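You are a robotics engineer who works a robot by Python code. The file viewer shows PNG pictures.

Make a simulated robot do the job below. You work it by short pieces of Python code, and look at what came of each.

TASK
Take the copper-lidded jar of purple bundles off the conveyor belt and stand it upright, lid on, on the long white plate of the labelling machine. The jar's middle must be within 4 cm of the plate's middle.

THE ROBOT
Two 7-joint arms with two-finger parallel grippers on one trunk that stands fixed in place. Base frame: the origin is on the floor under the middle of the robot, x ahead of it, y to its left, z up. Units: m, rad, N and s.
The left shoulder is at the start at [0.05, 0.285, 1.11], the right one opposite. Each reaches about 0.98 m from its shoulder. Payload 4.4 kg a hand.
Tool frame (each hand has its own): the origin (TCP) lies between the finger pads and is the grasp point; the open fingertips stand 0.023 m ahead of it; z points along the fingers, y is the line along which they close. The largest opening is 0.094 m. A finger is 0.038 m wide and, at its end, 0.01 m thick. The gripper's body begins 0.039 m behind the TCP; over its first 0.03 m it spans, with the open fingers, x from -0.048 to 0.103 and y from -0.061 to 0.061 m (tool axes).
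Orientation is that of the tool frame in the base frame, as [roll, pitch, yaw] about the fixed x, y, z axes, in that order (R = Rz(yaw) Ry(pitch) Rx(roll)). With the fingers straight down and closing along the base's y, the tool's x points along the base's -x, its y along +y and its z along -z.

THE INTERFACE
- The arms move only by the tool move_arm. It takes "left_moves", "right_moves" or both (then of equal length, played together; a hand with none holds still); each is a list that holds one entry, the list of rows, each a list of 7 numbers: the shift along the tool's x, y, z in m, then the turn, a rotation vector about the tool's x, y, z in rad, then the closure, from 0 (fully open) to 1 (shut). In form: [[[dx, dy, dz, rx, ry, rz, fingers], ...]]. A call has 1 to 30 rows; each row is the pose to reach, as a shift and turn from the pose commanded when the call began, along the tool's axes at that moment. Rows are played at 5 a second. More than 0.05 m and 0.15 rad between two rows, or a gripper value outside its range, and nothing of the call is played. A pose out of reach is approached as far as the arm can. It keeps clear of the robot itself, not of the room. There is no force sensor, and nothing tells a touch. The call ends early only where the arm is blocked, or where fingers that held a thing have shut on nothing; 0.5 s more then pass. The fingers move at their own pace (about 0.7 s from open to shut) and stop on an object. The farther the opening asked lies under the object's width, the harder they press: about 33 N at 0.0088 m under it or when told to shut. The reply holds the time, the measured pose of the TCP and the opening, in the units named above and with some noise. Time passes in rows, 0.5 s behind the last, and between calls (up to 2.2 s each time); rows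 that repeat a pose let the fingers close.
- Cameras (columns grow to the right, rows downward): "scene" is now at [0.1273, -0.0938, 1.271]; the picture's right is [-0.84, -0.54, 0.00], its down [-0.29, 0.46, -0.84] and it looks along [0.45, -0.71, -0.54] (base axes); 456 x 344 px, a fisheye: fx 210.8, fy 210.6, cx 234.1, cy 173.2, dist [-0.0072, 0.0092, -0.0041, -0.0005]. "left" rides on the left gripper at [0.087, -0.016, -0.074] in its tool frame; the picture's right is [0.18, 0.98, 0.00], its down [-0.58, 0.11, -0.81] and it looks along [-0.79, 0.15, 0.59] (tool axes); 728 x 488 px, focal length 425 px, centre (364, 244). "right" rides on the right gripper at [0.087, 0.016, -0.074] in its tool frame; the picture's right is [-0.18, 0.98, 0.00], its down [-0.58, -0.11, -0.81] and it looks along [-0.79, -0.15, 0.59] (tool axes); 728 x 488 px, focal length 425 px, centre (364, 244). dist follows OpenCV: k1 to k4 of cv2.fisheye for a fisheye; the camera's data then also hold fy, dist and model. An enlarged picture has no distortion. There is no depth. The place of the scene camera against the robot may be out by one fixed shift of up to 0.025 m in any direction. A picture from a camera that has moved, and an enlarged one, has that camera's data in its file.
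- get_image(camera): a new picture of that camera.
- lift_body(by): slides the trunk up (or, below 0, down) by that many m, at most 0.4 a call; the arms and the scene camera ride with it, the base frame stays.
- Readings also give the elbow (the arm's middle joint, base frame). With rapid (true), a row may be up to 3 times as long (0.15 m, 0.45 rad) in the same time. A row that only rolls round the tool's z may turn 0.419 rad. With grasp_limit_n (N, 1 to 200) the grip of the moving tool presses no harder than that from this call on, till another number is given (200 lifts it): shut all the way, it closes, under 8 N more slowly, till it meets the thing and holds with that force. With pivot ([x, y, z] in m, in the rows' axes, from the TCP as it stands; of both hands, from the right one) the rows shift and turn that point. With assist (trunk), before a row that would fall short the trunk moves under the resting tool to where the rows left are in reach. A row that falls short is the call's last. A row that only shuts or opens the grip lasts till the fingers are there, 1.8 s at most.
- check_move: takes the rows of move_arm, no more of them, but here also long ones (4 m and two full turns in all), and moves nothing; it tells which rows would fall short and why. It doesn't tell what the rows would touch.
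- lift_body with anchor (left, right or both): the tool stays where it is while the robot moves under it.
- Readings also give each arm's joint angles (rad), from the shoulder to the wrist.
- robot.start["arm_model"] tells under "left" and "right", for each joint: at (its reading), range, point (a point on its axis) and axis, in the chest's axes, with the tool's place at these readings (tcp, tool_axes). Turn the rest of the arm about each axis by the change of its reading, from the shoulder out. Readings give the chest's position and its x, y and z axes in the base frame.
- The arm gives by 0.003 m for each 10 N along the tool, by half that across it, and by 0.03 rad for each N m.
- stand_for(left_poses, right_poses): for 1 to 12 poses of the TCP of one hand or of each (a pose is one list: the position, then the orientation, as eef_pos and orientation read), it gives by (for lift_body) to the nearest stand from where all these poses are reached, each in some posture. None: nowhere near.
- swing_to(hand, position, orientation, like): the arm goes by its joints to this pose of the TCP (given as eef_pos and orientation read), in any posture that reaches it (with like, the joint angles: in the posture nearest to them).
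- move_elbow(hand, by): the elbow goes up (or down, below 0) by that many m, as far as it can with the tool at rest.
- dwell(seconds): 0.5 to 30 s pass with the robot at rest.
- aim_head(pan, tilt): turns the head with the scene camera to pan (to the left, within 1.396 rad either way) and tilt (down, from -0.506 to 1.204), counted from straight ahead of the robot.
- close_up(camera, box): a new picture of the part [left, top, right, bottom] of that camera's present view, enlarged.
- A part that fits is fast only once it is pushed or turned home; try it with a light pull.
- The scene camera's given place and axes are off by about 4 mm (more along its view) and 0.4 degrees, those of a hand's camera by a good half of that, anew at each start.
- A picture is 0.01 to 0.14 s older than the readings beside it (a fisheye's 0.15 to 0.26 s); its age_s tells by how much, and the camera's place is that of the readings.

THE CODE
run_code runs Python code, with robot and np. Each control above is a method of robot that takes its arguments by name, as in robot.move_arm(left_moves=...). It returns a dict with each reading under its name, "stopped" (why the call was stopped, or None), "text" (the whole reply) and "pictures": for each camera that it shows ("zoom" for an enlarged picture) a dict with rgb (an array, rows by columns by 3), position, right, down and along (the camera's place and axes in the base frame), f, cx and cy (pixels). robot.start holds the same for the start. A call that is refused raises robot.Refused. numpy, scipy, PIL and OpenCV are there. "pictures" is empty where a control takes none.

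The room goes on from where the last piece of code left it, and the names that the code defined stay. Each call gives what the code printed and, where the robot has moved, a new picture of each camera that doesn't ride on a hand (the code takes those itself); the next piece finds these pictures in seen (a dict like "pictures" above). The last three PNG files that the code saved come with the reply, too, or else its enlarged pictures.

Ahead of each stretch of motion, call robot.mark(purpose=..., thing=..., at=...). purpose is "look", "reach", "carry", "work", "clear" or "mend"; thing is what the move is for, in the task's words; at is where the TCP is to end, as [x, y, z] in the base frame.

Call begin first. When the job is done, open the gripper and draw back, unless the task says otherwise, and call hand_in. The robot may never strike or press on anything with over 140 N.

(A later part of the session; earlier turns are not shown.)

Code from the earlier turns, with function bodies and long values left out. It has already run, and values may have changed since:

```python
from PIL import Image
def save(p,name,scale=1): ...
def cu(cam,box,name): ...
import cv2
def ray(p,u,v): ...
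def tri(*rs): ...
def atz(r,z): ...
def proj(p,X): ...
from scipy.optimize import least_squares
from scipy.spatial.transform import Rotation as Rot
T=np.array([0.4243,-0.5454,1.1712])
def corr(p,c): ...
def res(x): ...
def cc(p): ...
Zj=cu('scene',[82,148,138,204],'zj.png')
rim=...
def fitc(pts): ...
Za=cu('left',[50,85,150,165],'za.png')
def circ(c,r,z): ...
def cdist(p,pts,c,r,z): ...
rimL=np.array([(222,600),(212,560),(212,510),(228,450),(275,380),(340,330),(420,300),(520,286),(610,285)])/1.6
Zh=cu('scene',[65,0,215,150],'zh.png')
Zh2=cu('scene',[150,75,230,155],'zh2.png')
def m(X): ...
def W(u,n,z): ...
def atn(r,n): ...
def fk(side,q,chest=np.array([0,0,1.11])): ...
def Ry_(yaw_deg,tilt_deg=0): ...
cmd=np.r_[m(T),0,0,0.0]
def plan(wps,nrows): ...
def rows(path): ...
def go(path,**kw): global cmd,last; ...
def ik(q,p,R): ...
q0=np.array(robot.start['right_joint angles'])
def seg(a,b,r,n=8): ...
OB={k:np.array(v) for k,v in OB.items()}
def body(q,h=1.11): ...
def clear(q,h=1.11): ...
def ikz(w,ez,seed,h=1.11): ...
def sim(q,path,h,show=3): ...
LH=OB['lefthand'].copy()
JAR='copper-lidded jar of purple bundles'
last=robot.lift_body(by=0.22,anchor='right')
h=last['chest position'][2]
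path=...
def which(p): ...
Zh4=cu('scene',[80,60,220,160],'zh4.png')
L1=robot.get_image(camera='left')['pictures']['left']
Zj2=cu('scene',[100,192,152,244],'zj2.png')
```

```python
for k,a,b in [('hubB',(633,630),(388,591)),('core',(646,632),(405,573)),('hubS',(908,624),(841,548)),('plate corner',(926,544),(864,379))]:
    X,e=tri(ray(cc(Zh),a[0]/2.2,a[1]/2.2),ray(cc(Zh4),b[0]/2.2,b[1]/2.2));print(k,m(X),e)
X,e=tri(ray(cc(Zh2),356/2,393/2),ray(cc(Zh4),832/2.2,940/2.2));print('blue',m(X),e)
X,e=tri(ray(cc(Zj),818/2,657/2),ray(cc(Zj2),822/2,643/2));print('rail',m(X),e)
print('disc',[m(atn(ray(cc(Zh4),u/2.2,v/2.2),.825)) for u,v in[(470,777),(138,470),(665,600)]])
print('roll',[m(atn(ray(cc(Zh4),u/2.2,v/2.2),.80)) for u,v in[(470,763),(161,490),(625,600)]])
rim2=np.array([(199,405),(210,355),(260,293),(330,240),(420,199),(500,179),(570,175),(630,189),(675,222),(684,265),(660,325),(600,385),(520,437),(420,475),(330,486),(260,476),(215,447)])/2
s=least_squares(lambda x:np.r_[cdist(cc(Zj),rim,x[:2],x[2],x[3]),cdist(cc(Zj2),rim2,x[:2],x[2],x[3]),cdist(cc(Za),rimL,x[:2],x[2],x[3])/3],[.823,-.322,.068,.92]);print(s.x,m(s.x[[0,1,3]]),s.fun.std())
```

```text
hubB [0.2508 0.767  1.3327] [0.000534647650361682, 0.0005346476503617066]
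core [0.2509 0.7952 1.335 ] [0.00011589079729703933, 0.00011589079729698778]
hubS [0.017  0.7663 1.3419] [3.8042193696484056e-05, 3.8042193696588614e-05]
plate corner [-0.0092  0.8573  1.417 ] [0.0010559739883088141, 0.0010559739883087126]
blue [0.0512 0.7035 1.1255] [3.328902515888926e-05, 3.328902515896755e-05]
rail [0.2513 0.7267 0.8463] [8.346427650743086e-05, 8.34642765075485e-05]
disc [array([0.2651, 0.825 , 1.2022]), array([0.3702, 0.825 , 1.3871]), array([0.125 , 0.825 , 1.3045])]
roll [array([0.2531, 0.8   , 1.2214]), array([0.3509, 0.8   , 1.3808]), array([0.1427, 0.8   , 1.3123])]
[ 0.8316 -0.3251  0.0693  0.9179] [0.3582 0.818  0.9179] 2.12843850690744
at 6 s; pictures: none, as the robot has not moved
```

```python
OB['blue']=np.array(seg((.051,.715,1.1255),(.051,.84,1.1255),.013))
OB['hubS']=np.array(seg((.017,.785,1.342),(.017,.84,1.342),.028));OB['hubB']=np.array(seg((.251,.785,1.333),(.251,.84,1.333),.028))
OB['reel']=np.array([np.r_[W(.251+r*np.cos(a),n,1.335+r*np.sin(a)),.012] for a in np.linspace(0,6.28,50) for r,n in((.06,.805),(.104,.805),(.122,.825))])
path=plan([(-0.03,0.61,1.14,8,0,.1),(0.08,0.58,1.095,22,0,.25),(0.22,0.61,1.045,36,0,.4),(0.315,0.68,1.005,45,0,.5),(0.354,0.751,0.97,45,0,.5)],20)
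q,wst=sim(last['right_joint angles'],path,h,2);print(wst)
ck=robot.check_move(right_moves=rows(path))['text'];print(ck)
if wst[0]>0.03 and 'every' in ck:
    go(path)
    print(clear(last['right_joint angles'],last['chest position'][2]))
    R1=robot.get_image(camera='right')['pictures']['right']; save(R1,'right.png',1.6)
```

```text
[-0.08   0.673  1.167  0.857] [-0.44   0.536  1.22 ] [-0.02  1.3   0.19  2.09  1.42 -1.86  0.46] [(0.063, 'wrist', 'hubS'), (0.064, 'wrist', 'reelS')]
   [-0.06   0.639  1.156  3.818] [-0.435  0.54   1.218] [ 0.04  1.3   0.09  2.18  1.41 -1.83  0.51] [(0.081, 'wrist', 'hubS'), (0.094, 'fore', 'hubS')]
   [-0.024  0.607  1.137  8.788] [-0.408  0.554  1.196] [ 0.24  1.23 -0.16  2.23  1.36 -1.84  0.55] [(0.092, 'hand', 'blue'), (0.102, 'wrist', 'hubS')]
   [ 0.036  0.585  1.112 16.768] [-0.341  0.569  1.14 ] [ 0.45  1.04 -0.39  2.2   1.23 -1.93  0.5 ] [(0.067, 'hand', 'blue'), (0.092, 'hand', 'r3')]
   [ 0.109  0.582  1.084 25.162] [-0.265  0.577  1.103] [ 0.59  0.86 -0.57  2.08  1.11 -1.96  0.38] [(0.066, 'hand', 'blue'), (0.088, 'hand', 'r3')]
   [ 0.185  0.598  1.058 32.626] [-0.194  0.581  1.09 ] [ 0.71  0.71 -0.7   1.88  1.01 -1.93  0.22] [(0.074, 'fore', 'blue'), (0.101, 'hand', 'blue')]
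   [ 0.251  0.625  1.033 39.391] [-0.133  0.582  1.092] [ 0.81  0.59 -0.78  1.65  0.95 -1.86  0.03] [(0.056, 'fore', 'blue'), (0.09, 'fore', 'r3')]
   [ 0.304  0.667  1.012 44.641] [-0.082  0.582  1.105] [ 0.9   0.49 -0.84  1.39  0.92 -1.77 -0.17] [(0.043, 'fore', 'blue'), (0.075, 'fore', 'r3')]
   [ 0.334  0.707  0.991 45.   ] [-0.044  0.579  1.118] [ 0.96  0.41 -0.86  1.16  0.89 -1.69 -0.29] [(0.04, 'fore', 'blue'), (0.061, 'hand', 'post')]
   [ 0.35   0.74   0.975 45.   ] [-0.015  0.575  1.13 ] [ 1.02  0.36 -0.87  0.96  0.88 -1.62 -0.39] [(0.043, 'fore', 'blue'), (0.051, 'hand', 'post')]
   [ 0.354  0.751  0.97  45.   ] [-0.005  0.573  1.136] [ 1.04  0.34 -0.88  0.89  0.88 -1.59 -0.42] [(0.045, 'fore', 'blue'), (0.051, 'hand', 'post')]
(0.04, 'fore', 'blue')
every row is in reach
time_s: 10.4
left_eef_pos: [0.5045, -0.0848, 1.461]
left_orientation: [3.141, -0.001, -3.141]
left_gripper_width: 0.094
left_joint angles: [1.864, 0.023, -1.197, 1.393, -1.328, 1.983, -1.665]
left_elbow: [0.4508, 0.2743, 1.4583]
right_eef_pos: [0.7811, -0.2809, 0.9708]
right_orientation: [3.141, -0.001, -2.352]
right_gripper_width: 0.0491
right_joint angles: [1.086, 0.37, -1.021, 0.89, 1.002, -1.545, -0.389]
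right_elbow: [0.4067, -0.4187, 1.1561]
right joints allow a turn about the tool's z of: [4.014, -2.618]
trunk travel left (down, up): [-0.409, 0.154]
chest position: [0.0007, -0.0013, 1.3299]
chest axes: [[1.0, 0.0, 0.0], [0.0, 1.0, 0.0], [0.0, 0.0, 1.0]]
head pan, tilt: [-1.004, 0.571]
TCP m [0.3537 0.7509 0.9708] cmd [ 0.354  0.751  0.97  45.     0.     0.5  ] elbow m [-0.0085  0.5836  1.1561]
[(0.038, 'fore', 'blue'), (0.051, 'hand', 'post')]
at 10 s; pictures: scene, right.png
```

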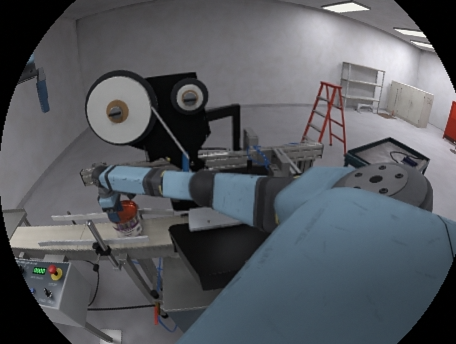

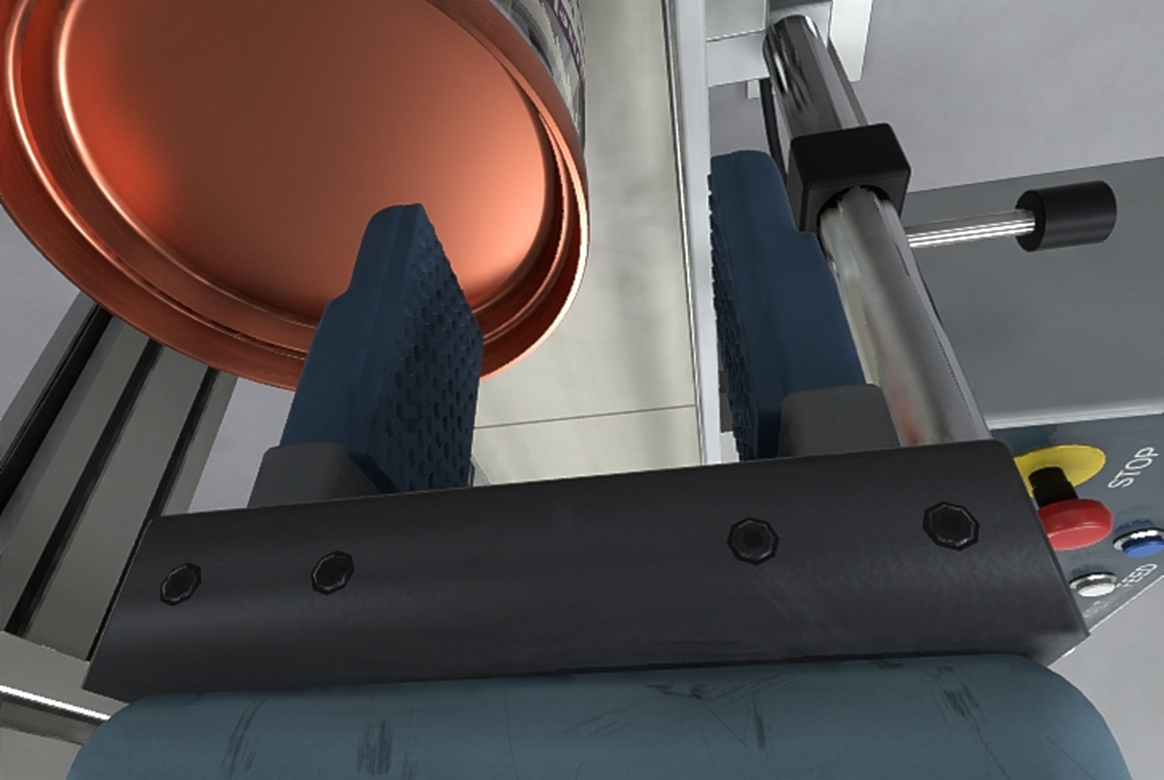

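```python
rimR=np.array([(2,206),(40,255),(100,305),(160,344),(220,370),(285,389),(490,377),(530,351),(565,313),(585,265),(590,220)])/1.6
L2=cu('left',[100,0,260,110],'l2.png'); save(L2,'l2.png',1.5)
for z in(.914,.918,.922):
    c,r,e=fitc(np.array([atz(ray(R1,*q),z) for q in rimR]));print(z,m(np.r_[c,z]),r,e)
s=least_squares(lambda x:np.r_[cdist(cc(Zj),rim,x[:2],x[2],x[3])/4,cdist(cc(Zj2),rim2,x[:2],x[2],x[3])/4,cdist(cc(Za),rimL,x[:2],x[2],x[3])/8,cdist(R1,rimR,x[:2],x[2],x[3])],[.823,-.322,.068,.92]);print(s.x,m(s.x[[0,1,3]]),s.fun[-11:])
jc=s.x[:2];jr=s.x[2];jz=s.x[3]
fl=np.array([(66,10),(66,60),(88,125),(130,195),(190,258),(250,295),(310,315),(475,308),(515,275),(542,225),(547,180)])/1.6
led=np.array([(20,10),(20,70),(45,150),(100,230),(170,295),(240,335),(300,352),(490,335),(530,300),(558,245),(563,200)])/1.6
for k,pts in(('floor',fl),('ledge',led)):
    s=least_squares(lambda x:cdist(R1,pts,jc,*x),[.06,.9]);print(k,s.x,jz-s.x[1],s.fun)
Zr1=cu('right',[240,0,460,250],'zr1.png'); save(Zr1,'zr1.png',1.6)
Zs=cu('scene',[75,155,165,245],'zs.png'); save(Zs,'zs.png',2)
```

```text
l2.png (488, 728, 3) {'position': array([ 0.4177, -0.1009,  1.537 ]), 'right': array([-0.186 ,  0.9826, -0.0009]), 'down': array([0.5802, 0.1105, 0.807 ]), 'along': array([ 0.793 ,  0.1496, -0.5906]), 'f': 1884.1, 'cx': 1180.3, 'cy': 1082.5, 'age_s': 0.043}
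0.914 [0.3643 0.8212 0.914 ] 0.0699126523056301 0.00036250656332508093
0.918 [0.3613 0.8185 0.918 ] 0.0677664465556474 0.00035137819607029055
0.922 [0.3583 0.8158 0.922 ] 0.06562024080566141 0.00034024982881549355
[ 0.8326 -0.3249  0.0691  0.9174] [0.359  0.8184 0.9174] [-3.8174 -0.8337 -0.2143  1.569   1.5842  1.7745  2.0352  0.5261 -0.1675
 -1.2761 -1.4368]
floor [0.0574 0.8948] 0.022594815968690063 [-0.2067 -3.489  -6.6091 -4.4611  0.5295  2.7424  2.8368  6.8695  4.8756
  2.613   0.542 ]
ledge [0.0612 0.9068] 0.010621385485551804 [ 0.26   -4.839  -5.8619 -3.6987  1.1675  4.1544  3.5526  5.1087  3.6152
  2.3483  1.812 ]
zr1.png (488, 728, 3) {'position': array([ 0.7067, -0.3306,  1.0443]), 'right': array([-0.5679,  0.8231, -0.0003]), 'down': array([0.4868, 0.3362, 0.8063]), 'along': array([ 0.6637,  0.4578, -0.5916]), 'f': 829.0, 'cx': 391.3, 'cy': 476.3, 'age_s': 0.026}
zs.png (456, 456, 3) {'position': array([ 0.1274, -0.0938,  1.4914]), 'right': array([-0.8429, -0.538 ,  0.    ]), 'down': array([-0.2907,  0.4554, -0.8415]), 'along': array([ 0.4527, -0.7093, -0.5403]), 'f': 696.1, 'cx': 693.5, 'cy': 109.0, 'age_s': 0.226}
at 10 s; pictures: l2.png, zr1.png, zs.png
```

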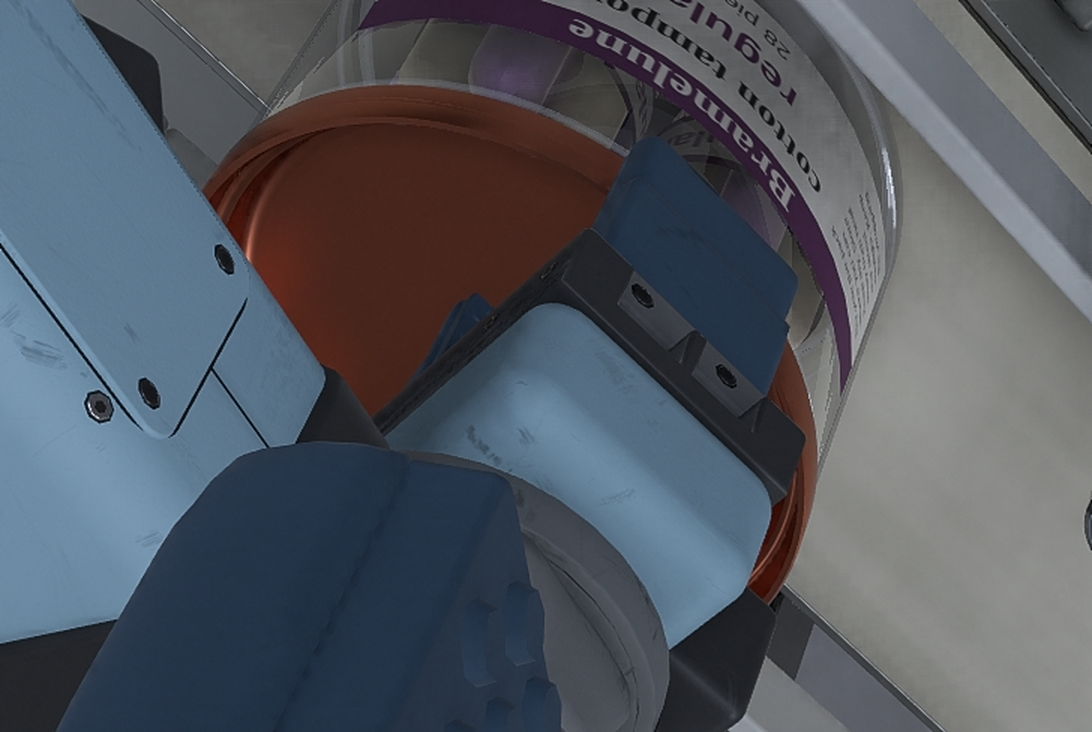

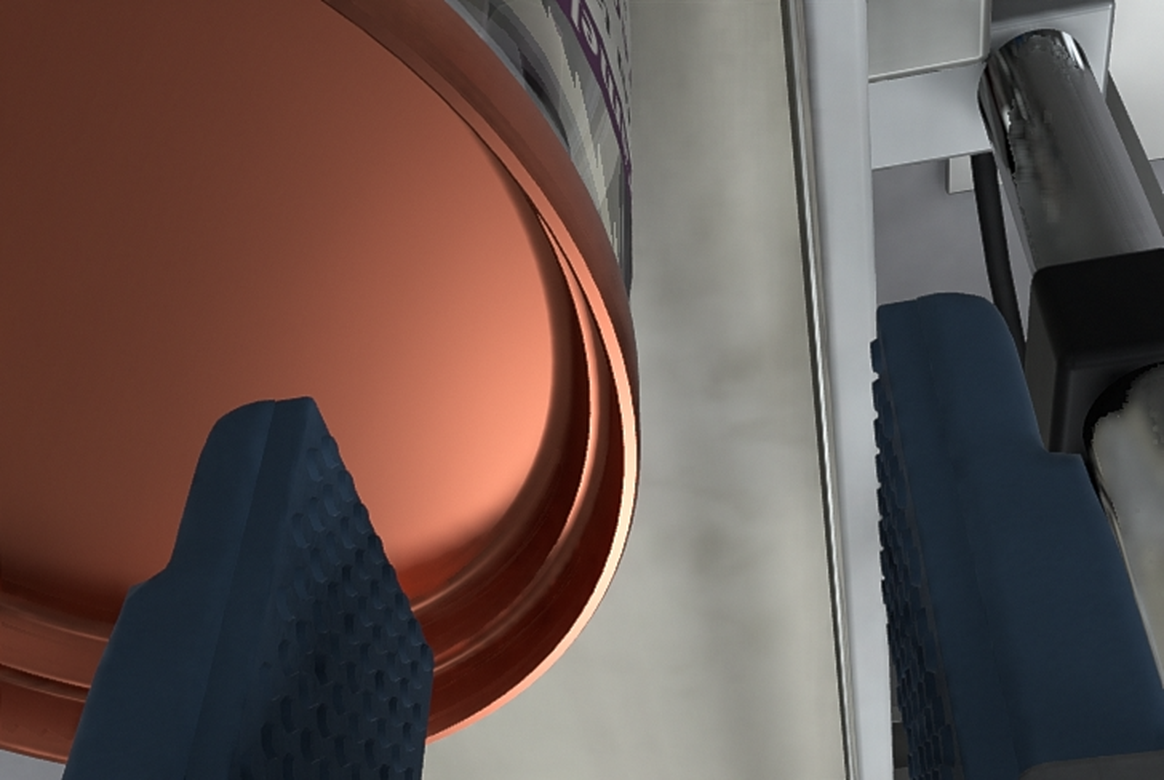

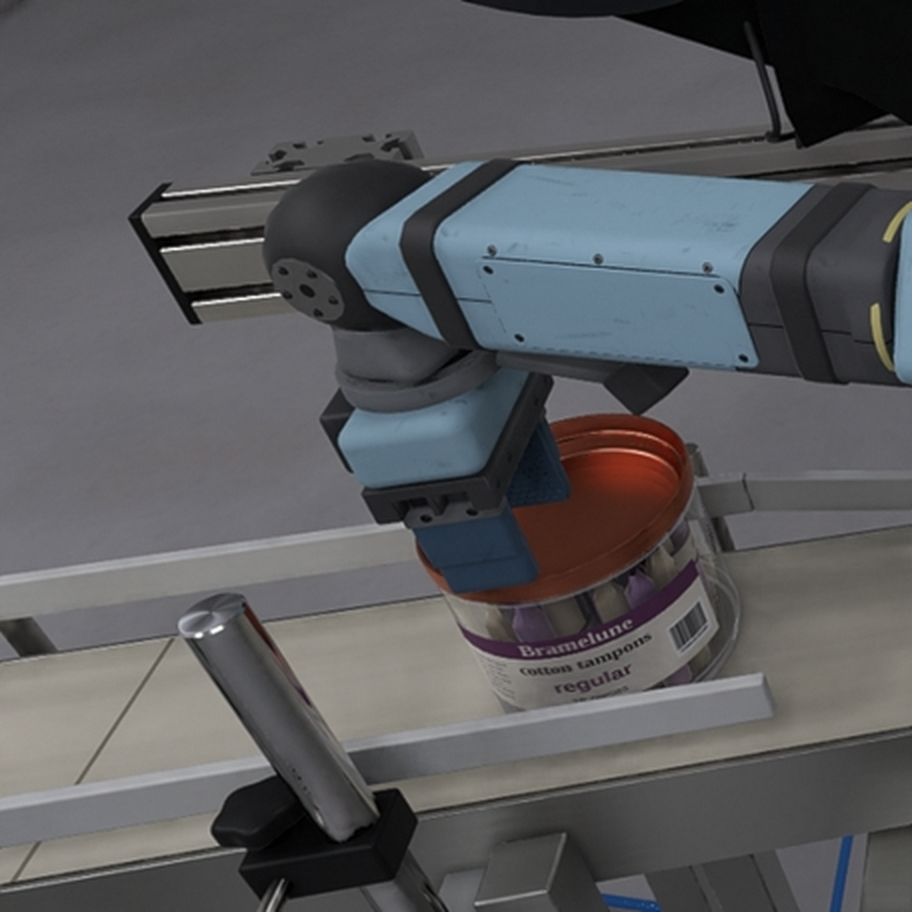

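```python
robot.mark(purpose='reach',thing=JAR,at=[float(x) for x in W(.361,.755,.9212)])
go(plan([(0.361,0.755,0.9212,45,0,.62)],5))
R2=robot.get_image(camera='right')['pictures']['right']; save(R2,'right.png',1.6)
print({k:v for k,v in R2.items() if k!='rgb'})
Zs=cu('scene',[100,192,152,244],'zs.png'); save(Zs,'zs.png',2)
```

```text
time_s: 11.9
left_eef_pos: [0.5044, -0.0849, 1.4611]
left_orientation: [3.141, -0.001, -3.141]
left_gripper_width: 0.094
left_joint angles: [1.864, 0.023, -1.197, 1.393, -1.328, 1.983, -1.665]
left_elbow: [0.4508, 0.2743, 1.4583]
right_eef_pos: [0.7886, -0.2783, 0.9218]
right_orientation: [3.14, -0.001, -2.352]
right_gripper_width: 0.0369
right_joint angles: [1.063, 0.305, -1.026, 0.745, 0.979, -1.454, -0.449]
right_elbow: [0.4089, -0.3946, 1.1426]
right joints allow a turn about the tool's z of: [3.665, -2.618]
trunk travel left (down, up): [-0.409, 0.154]
chest position: [0.0006, -0.0013, 1.3299]
chest axes: [[1.0, 0.0, 0.0001], [0.0, 1.0, 0.0], [-0.0001, 0.0, 1.0]]
head pan, tilt: [-1.004, 0.571]
TCP m [0.3608 0.7544 0.9218] cmd [ 0.361   0.755   0.9212 45.      0.      0.62  ] elbow m [0.0101 0.5682 1.1426]
{'position': array([ 0.7159, -0.3288,  0.9959]), 'right': array([-0.5689,  0.8224,  0.0006]), 'down': array([0.4872, 0.3365, 0.8059]), 'along': array([ 0.6625,  0.4588, -0.5921]), 'f': 424.7, 'cx': 364.0, 'cy': 244.0, 'age_s': 0.026}
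zs.png (456, 456, 3) {'position': array([ 0.1273, -0.0938,  1.4914]), 'right': array([-0.8429, -0.538 , -0.0001]), 'down': array([-0.2906,  0.4554, -0.8415]), 'along': array([ 0.4528, -0.7093, -0.5403]), 'f': 1249.9, 'cx': 971.1, 'cy': -87.6, 'age_s': 0.227}
at 12 s; pictures: scene, right.png, zs.png
```

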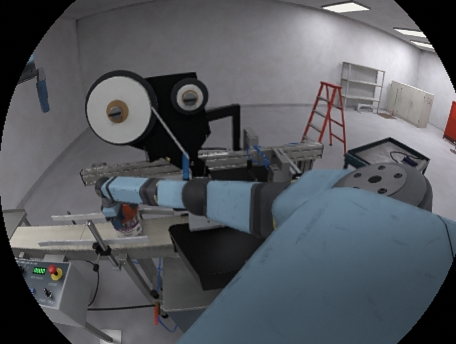

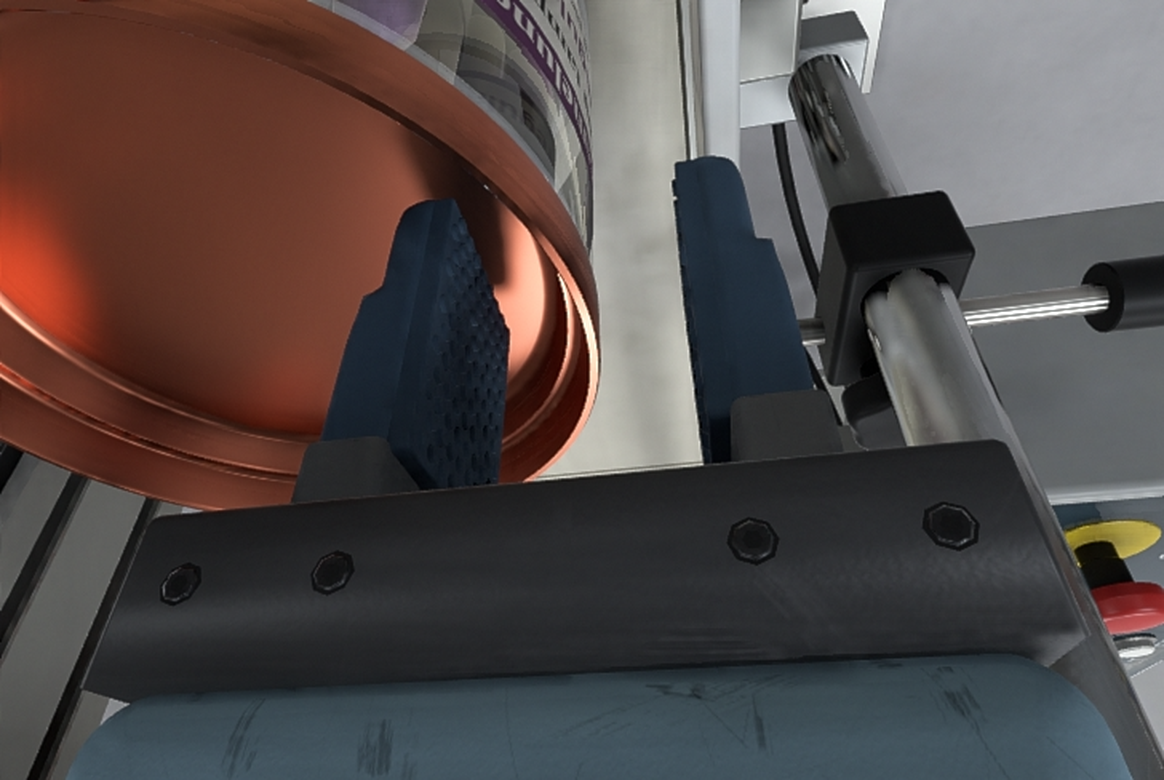

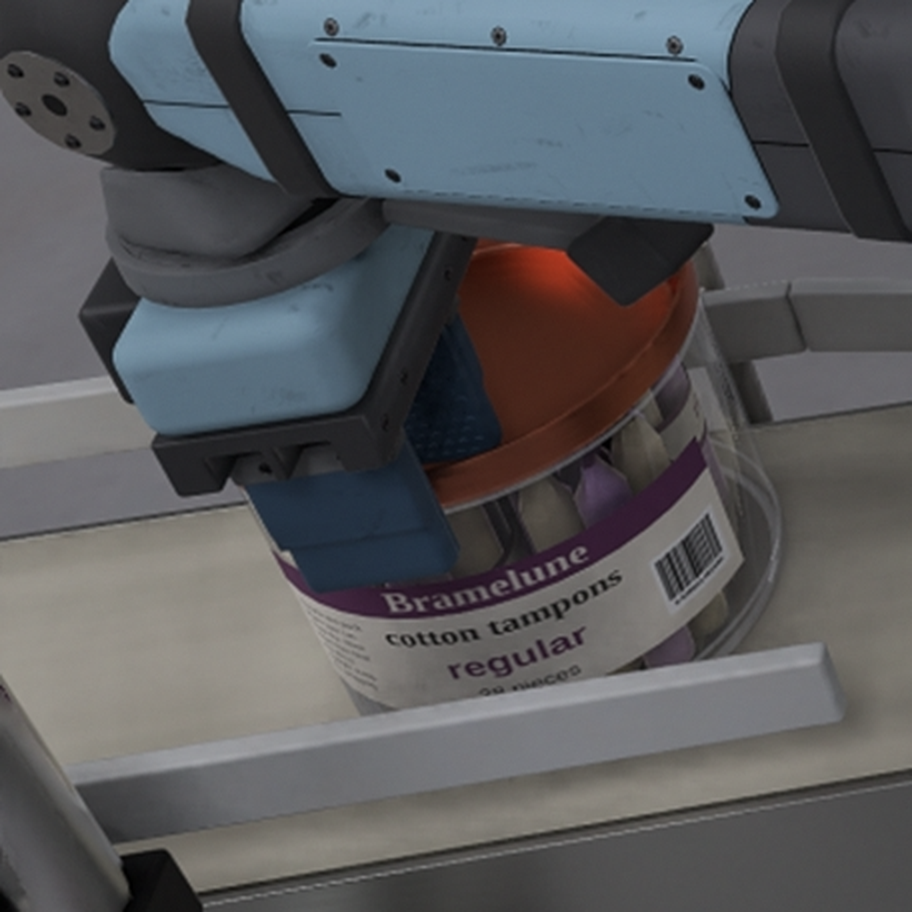

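```python
rimR2=np.array([(2,441),(60,467),(120,490),(190,510),(545,470),(578,433),(596,385),(599,345)])/1.6
inR2=np.array([(50,8),(130,16),(220,37),(300,70),(380,112),(450,160),(500,202),(545,255),(575,305),(586,360),(578,410),(555,450)])/1.6
inR1=np.array([(330,3),(420,75),(480,137),(540,213),(590,310),(618,410),(622,480),(600,570),(550,650),(480,712)])/1.6
s=least_squares(lambda x:np.r_[cdist(R2,rimR2,x[:2],x[2],x[3]),cdist(R1,rimR,x[:2],x[2],x[3]),cdist(R2,inR2,x[:2],x[4],x[3]),cdist(Zr1,inR1,x[:2],x[4],x[3])/2],[*jc,.068,.917,.066]);print(s.x,m(s.x[[0,1,3]]),s.fun)
jc=s.x[:2];jr=s.x[2];jz=s.x[3]
fl2=np.array([(3,298),(60,350),(130,390),(220,420),(300,436),(520,375),(540,330),(546,290)])/1.6
led2=np.array([(3,365),(70,408),(150,442),(230,463),(290,471),(515,432),(550,392),(565,335)])/1.6
for k,a,b in(('floor',fl,fl2),('ledge',led,led2)):
    s=least_squares(lambda x:np.r_[cdist(R1,a,jc,*x),cdist(R2,b,jc,*x)],[.06,.9]);print(k,s.x,jz-s.x[1],s.fun)
sk=np.array([(320,5),(400,47),(470,100),(520,150),(560,200),(585,248)])/1.6
s=least_squares(lambda x:cdist(R2,sk,jc,jr,*x),[.9]);print('skirt',s.x,jz-s.x,s.fun)
```

```text
[ 0.8359 -0.3238  0.068   0.9167  0.0661] [0.3621 0.82   0.9167] [-0.543  -0.3327  0.632   1.3507 -1.7587 -2.7958 -3.122  -1.2704 -1.4429
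  0.0942 -0.4197  0.7367  0.3997  0.3901  1.4298  0.8324  1.7587  2.7666
  4.4502 -1.1794  0.5312  1.5175 -0.4982 -1.7104 -2.7516 -2.4621 -3.0518
 -2.243  -3.8483 -4.2393 -2.918   3.5825  3.4751  3.1467  3.4405  2.8563
  2.808   3.0347  2.3158  2.0555  2.7783]
floor [0.0574 0.8951] 0.021615519786055692 [ 5.6913 -1.1503 -7.7564 -7.6649 -3.6285 -1.7814 -1.8468  2.9547  2.2752
  2.4605  2.6123  1.8112  4.4382  4.1031  1.4651  1.2851 -0.4906 -3.1874
 -2.3153]
ledge [0.0622 0.9046] 0.012078956778101224 [ 5.2202 -1.8802 -5.0842 -4.2469 -0.0638  2.5552  1.728   2.8754  1.6398
  1.2139  1.5318  0.0026  1.7676  1.4886  0.2794 -0.9849 -0.0804 -1.9832
 -4.5121]
skirt [0.9051] [0.0116] [ 0.7936  1.2031 -0.2532 -1.3758 -0.7875 -0.9027]
at 12 s; pictures: none, as the robot has not moved
```

```python
robot.mark(purpose='reach',thing=JAR,at=[float(x) for x in W(.362,.7568,.9195)])
go(np.array([(0.362,0.7568,0.9195,45,0,.75),(0.362,0.7568,0.9195,45,0,1)]))
R3=robot.get_image(camera='right')['pictures']['right']; save(R3,'right.png',1.6)
Zs3=cu('scene',[100,192,152,244],'zs.png'); save(Zs3,'zs.png',2)
```

```text
time_s: 12.6
left_eef_pos: [0.5041, -0.0847, 1.4612]
left_orientation: [3.141, -0.001, -3.141]
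left_gripper_width: 0.094
left_joint angles: [1.864, 0.023, -1.197, 1.393, -1.328, 1.983, -1.665]
left_elbow: [0.4508, 0.2743, 1.4583]
right_eef_pos: [0.7906, -0.2787, 0.9211]
right_orientation: [-3.137, -0.002, -2.351]
right_gripper_width: 0.0126
right_joint angles: [1.066, 0.298, -1.026, 0.73, 0.976, -1.447, -0.456]
right_elbow: [0.4123, -0.3905, 1.1405]
right joints allow a turn about the tool's z of: [3.665, -2.618]
trunk travel left (down, up): [-0.409, 0.154]
chest position: [0.0003, -0.0012, 1.3299]
chest axes: [[1.0, 0.0, 0.0003], [0.0, 1.0, -0.0001], [-0.0003, 0.0001, 1.0]]
head pan, tilt: [-1.004, 0.571]
TCP m [0.362  0.7561 0.9211] cmd [ 0.362   0.7568  0.9195 45.      0.      1.    ] elbow m [0.0154 0.5677 1.1405]
zs.png (456, 456, 3) {'position': array([ 0.1269, -0.0937,  1.4914]), 'right': array([-0.843 , -0.538 , -0.0002]), 'down': array([-0.2903,  0.4553, -0.8417]), 'along': array([ 0.4529, -0.7094, -0.54  ]), 'f': 1249.9, 'cx': 971.1, 'cy': -87.6, 'age_s': 0.211}
at 13 s; pictures: scene, right.png, zs.png
```

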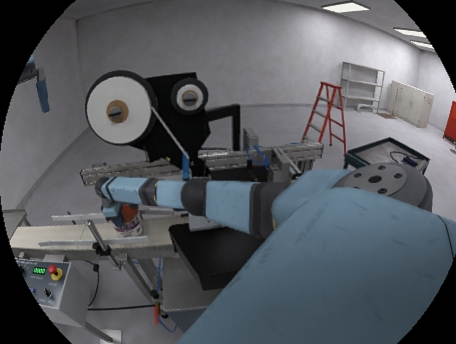

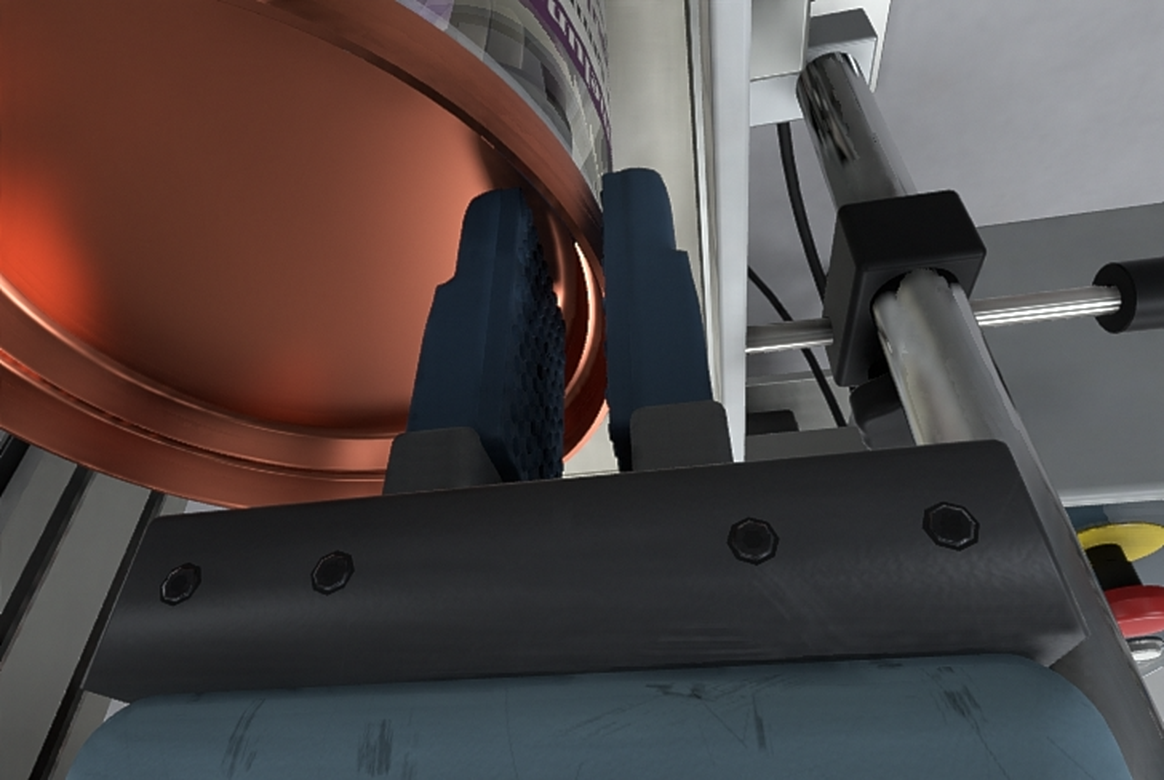

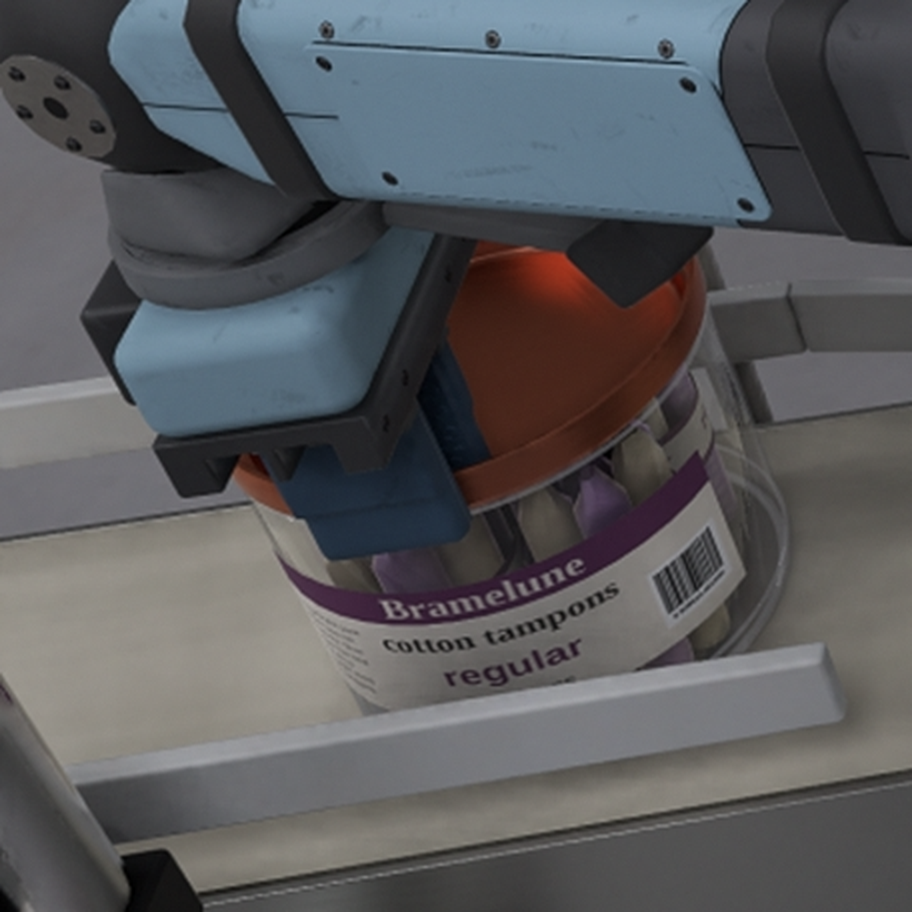

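```python
robot.mark(purpose='carry',thing=JAR,at=[float(x) for x in W(-.121,.714,1.066)])
go(plan([(0.360,0.7568,0.955,45,0,1)],6))
R4=robot.get_image(camera='right')['pictures']['right']; save(R4,'right.png',1.6)
Zs4=cu('scene',[100,190,152,242],'zs.png'); save(Zs4,'zs.png',2)
```

```text
time_s: 14.1
left_eef_pos: [0.5048, -0.085, 1.4609]
left_orientation: [3.141, -0.001, -3.141]
left_gripper_width: 0.094
left_joint angles: [1.864, 0.023, -1.197, 1.393, -1.328, 1.983, -1.665]
left_elbow: [0.4508, 0.2743, 1.4583]
right_eef_pos: [0.7905, -0.2811, 0.9563]
right_orientation: [3.14, -0.003, -2.351]
right_gripper_width: 0.0123
right_joint angles: [1.098, 0.339, -1.044, 0.806, 1.012, -1.504, -0.422]
right_elbow: [0.413, -0.4074, 1.1555]
right joints allow a turn about the tool's z of: [3.84, -2.618]
trunk travel left (down, up): [-0.409, 0.154]
chest position: [0.001, -0.0014, 1.3299]
chest axes: [[1.0, 0.0, -0.0003], [0.0, 1.0, 0.0001], [0.0003, -0.0001, 1.0]]
head pan, tilt: [-1.004, 0.571]
TCP m [0.3602 0.7577 0.9563] cmd [ 0.36    0.7568  0.955  45.      0.      1.    ] elbow m [0.004  0.5801 1.1555]
zs.png (456, 456, 3) {'position': array([ 0.1277, -0.0939,  1.4913]), 'right': array([-0.843 , -0.538 ,  0.0002]), 'down': array([-0.2909,  0.4555, -0.8414]), 'along': array([ 0.4525, -0.7093, -0.5405]), 'f': 1256.3, 'cx': 973.0, 'cy': -75.3, 'age_s': 0.202}
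at 14 s; pictures: scene, right.png, zs.png
```

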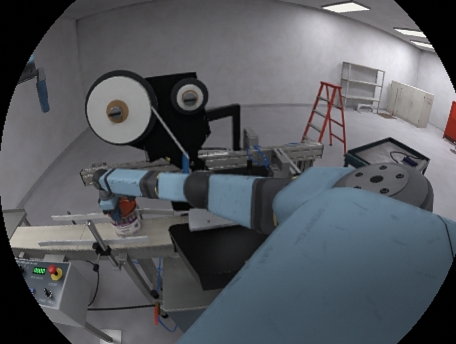

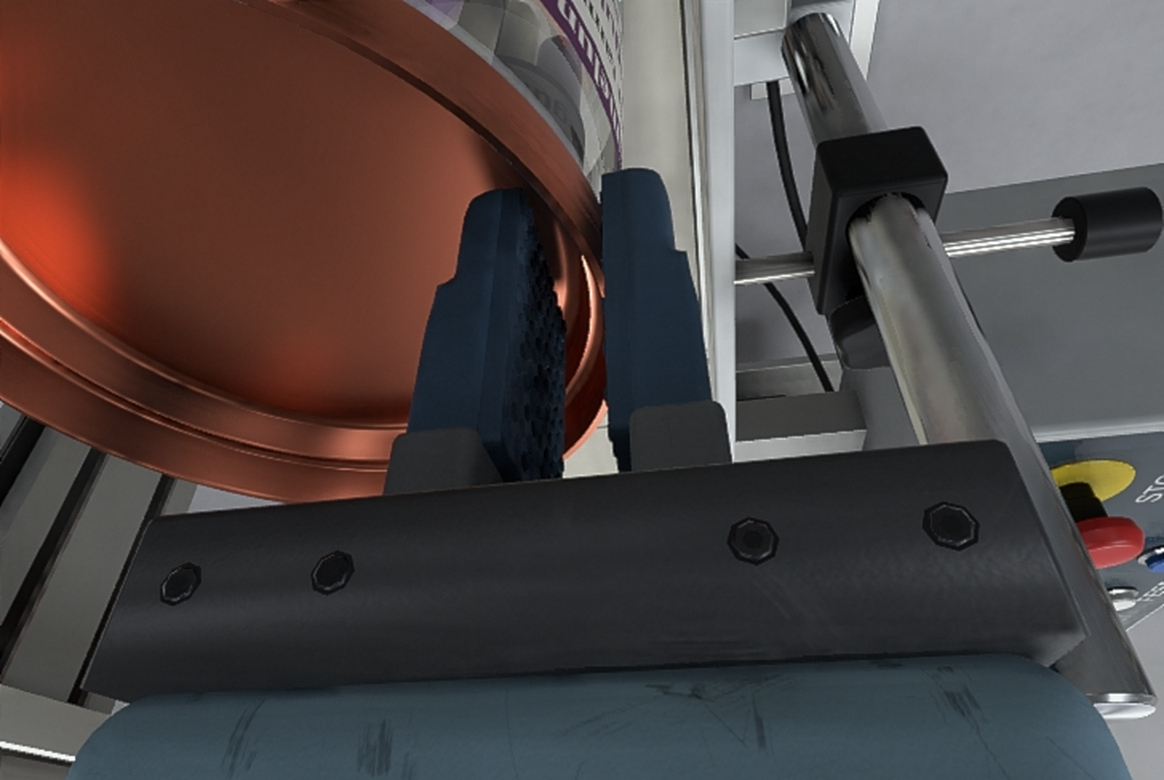

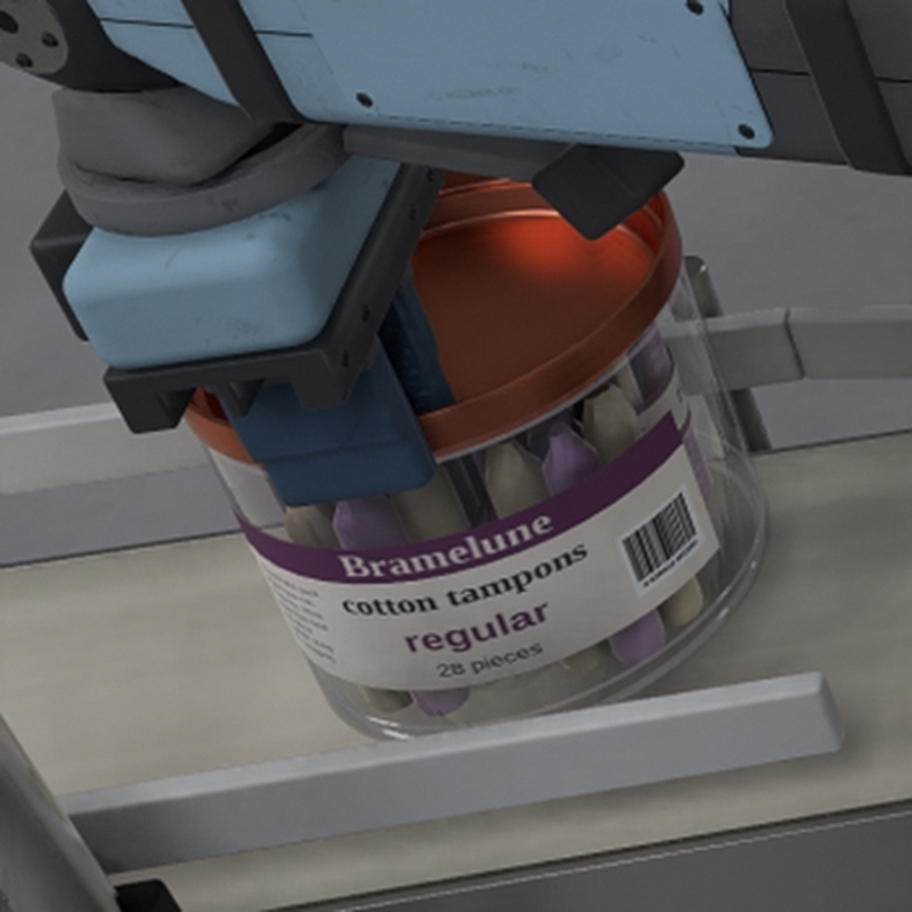

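```python
def toolpose(r): return np.array(r['right_eef_pos']),Rot.from_euler('xyz',r['right_orientation']).as_matrix()
camT=dict(position=np.array([.087,.016,-.074]),f=424.7,cx=364,cy=244)
pt,Rt=toolpose(last)
for k in('right','down','along'): camT[k]=Rt.T@R4[k]
def ringd(p,pts,x,r,dz=0):
    Rj=Rot.from_rotvec([x[3],x[4],0]).as_matrix();q=proj(p,circ([0,0],r,dz)@Rj.T+x[:3]);out=[]
    for a in pts:
        i=min(np.argmin(((q-a)**2).sum(1)),len(q)-2); t=q[i+1]-q[i];t/=np.linalg.norm(t);out.append(t[0]*(a-q[i])[1]-t[1]*(a-q[i])[0])
    return np.array(out)
def lidpose(o,i):
    s=least_squares(lambda x:np.r_[ringd(camT,o,x,.0682),ringd(camT,i,x,.0662)],[0,-.062,.004,0,0]);print(s.x[:3],np.degrees(s.x[3:]),s.fun.std());return s.x
lidpose(rimR2,inR2)
o4=np.array([(2,403),(60,433),(130,463),(200,485),(290,501),(570,457),(595,427),(605,405)])/1.6
i4=np.array([(250,5),(320,34),(390,73),(460,124),(510,170),(560,228),(583,275),(588,330),(570,385)])/1.6
xl=lidpose(o4,i4)
def jarpts(w):
    Rj=Rot.from_rotvec([xl[3],xl[4],0]).as_matrix();R=Ry_(*w[3:5])
    return np.vstack([(circ([0,0],.068,dz)[::100]@Rj.T+xl[:3])@R.T+W(*w[:3]) for dz in(0,.033,.066,.1,.132)])
OB['rail']=np.array(seg((.255,.722,.843),(.6,.722,.843),.006,40))
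def jclear(w):
    J=jarpts(w);return sorted((round(float((np.linalg.norm(J[:,None]-B[None,:,:3],axis=2)-B[None,:,3]).min()),3),k) for k,B in OB.items())[:2],round(J[:,2].min(),3)
PC=np.array([-.1836,.7145,.930]);print(proj(cc(seen['scene']),W(*PC)))
```

```text
[-0.0018 -0.0671  0.0063] [ 0.1064 -0.7116] 0.8560948846069371
[ 0.0016 -0.0645  0.0097] [-2.7652 -1.8915] 4.3450707914212
[[255.337  209.3689]]
at 14 s; pictures: none, as the robot has not moved
```

```python
Zr4=cu('right',[120,0,400,190],'zr4.png')
im=Zr4['rgb'].astype(float);im=(np.clip(im/160,0,1)**.7*255).astype(np.uint8);Image.fromarray(im).resize((1165,781)).save('zr4.png')
def overlay(p,x,pt,Rt,name,sc_,rings=((.0682,0),(.0662,0),(.0675,.132))):
    im=cv2.resize(p['rgb'],None,fx=sc_,fy=sc_,interpolation=cv2.INTER_CUBIC).copy();Rj=Rot.from_rotvec([x[3],x[4],0]).as_matrix()
    for r,dz in rings:
        for a in proj(p,(circ([0,0],r,dz)[::25]@Rj.T+x[:3])@Rt.T+pt)*sc_: cv2.circle(im,(int(a[0]),int(a[1])),1,(0,255,0),-1)
    Image.fromarray(im).save(name)
xl=np.array([-.0005,-.0635,.0105,np.radians(-4.5),0])
overlay(R4,xl,pt,Rt,'o1.png',1.6);overlay(cc(Zs4),xl,pt,Rt,'o2.png',2)
```

```text
zr4.png (488, 728, 3) {'position': array([ 0.7186, -0.3309,  1.0297]), 'right': array([-0.5688,  0.8224,  0.0017]), 'down': array([0.4894, 0.3367, 0.8045]), 'along': array([ 0.6611,  0.4585, -0.594 ]), 'f': 1090.8, 'cx': 631.1, 'cy': 626.7, 'age_s': 0.034}
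at 14 s; pictures: zr4.png, o1.png, o2.png
```

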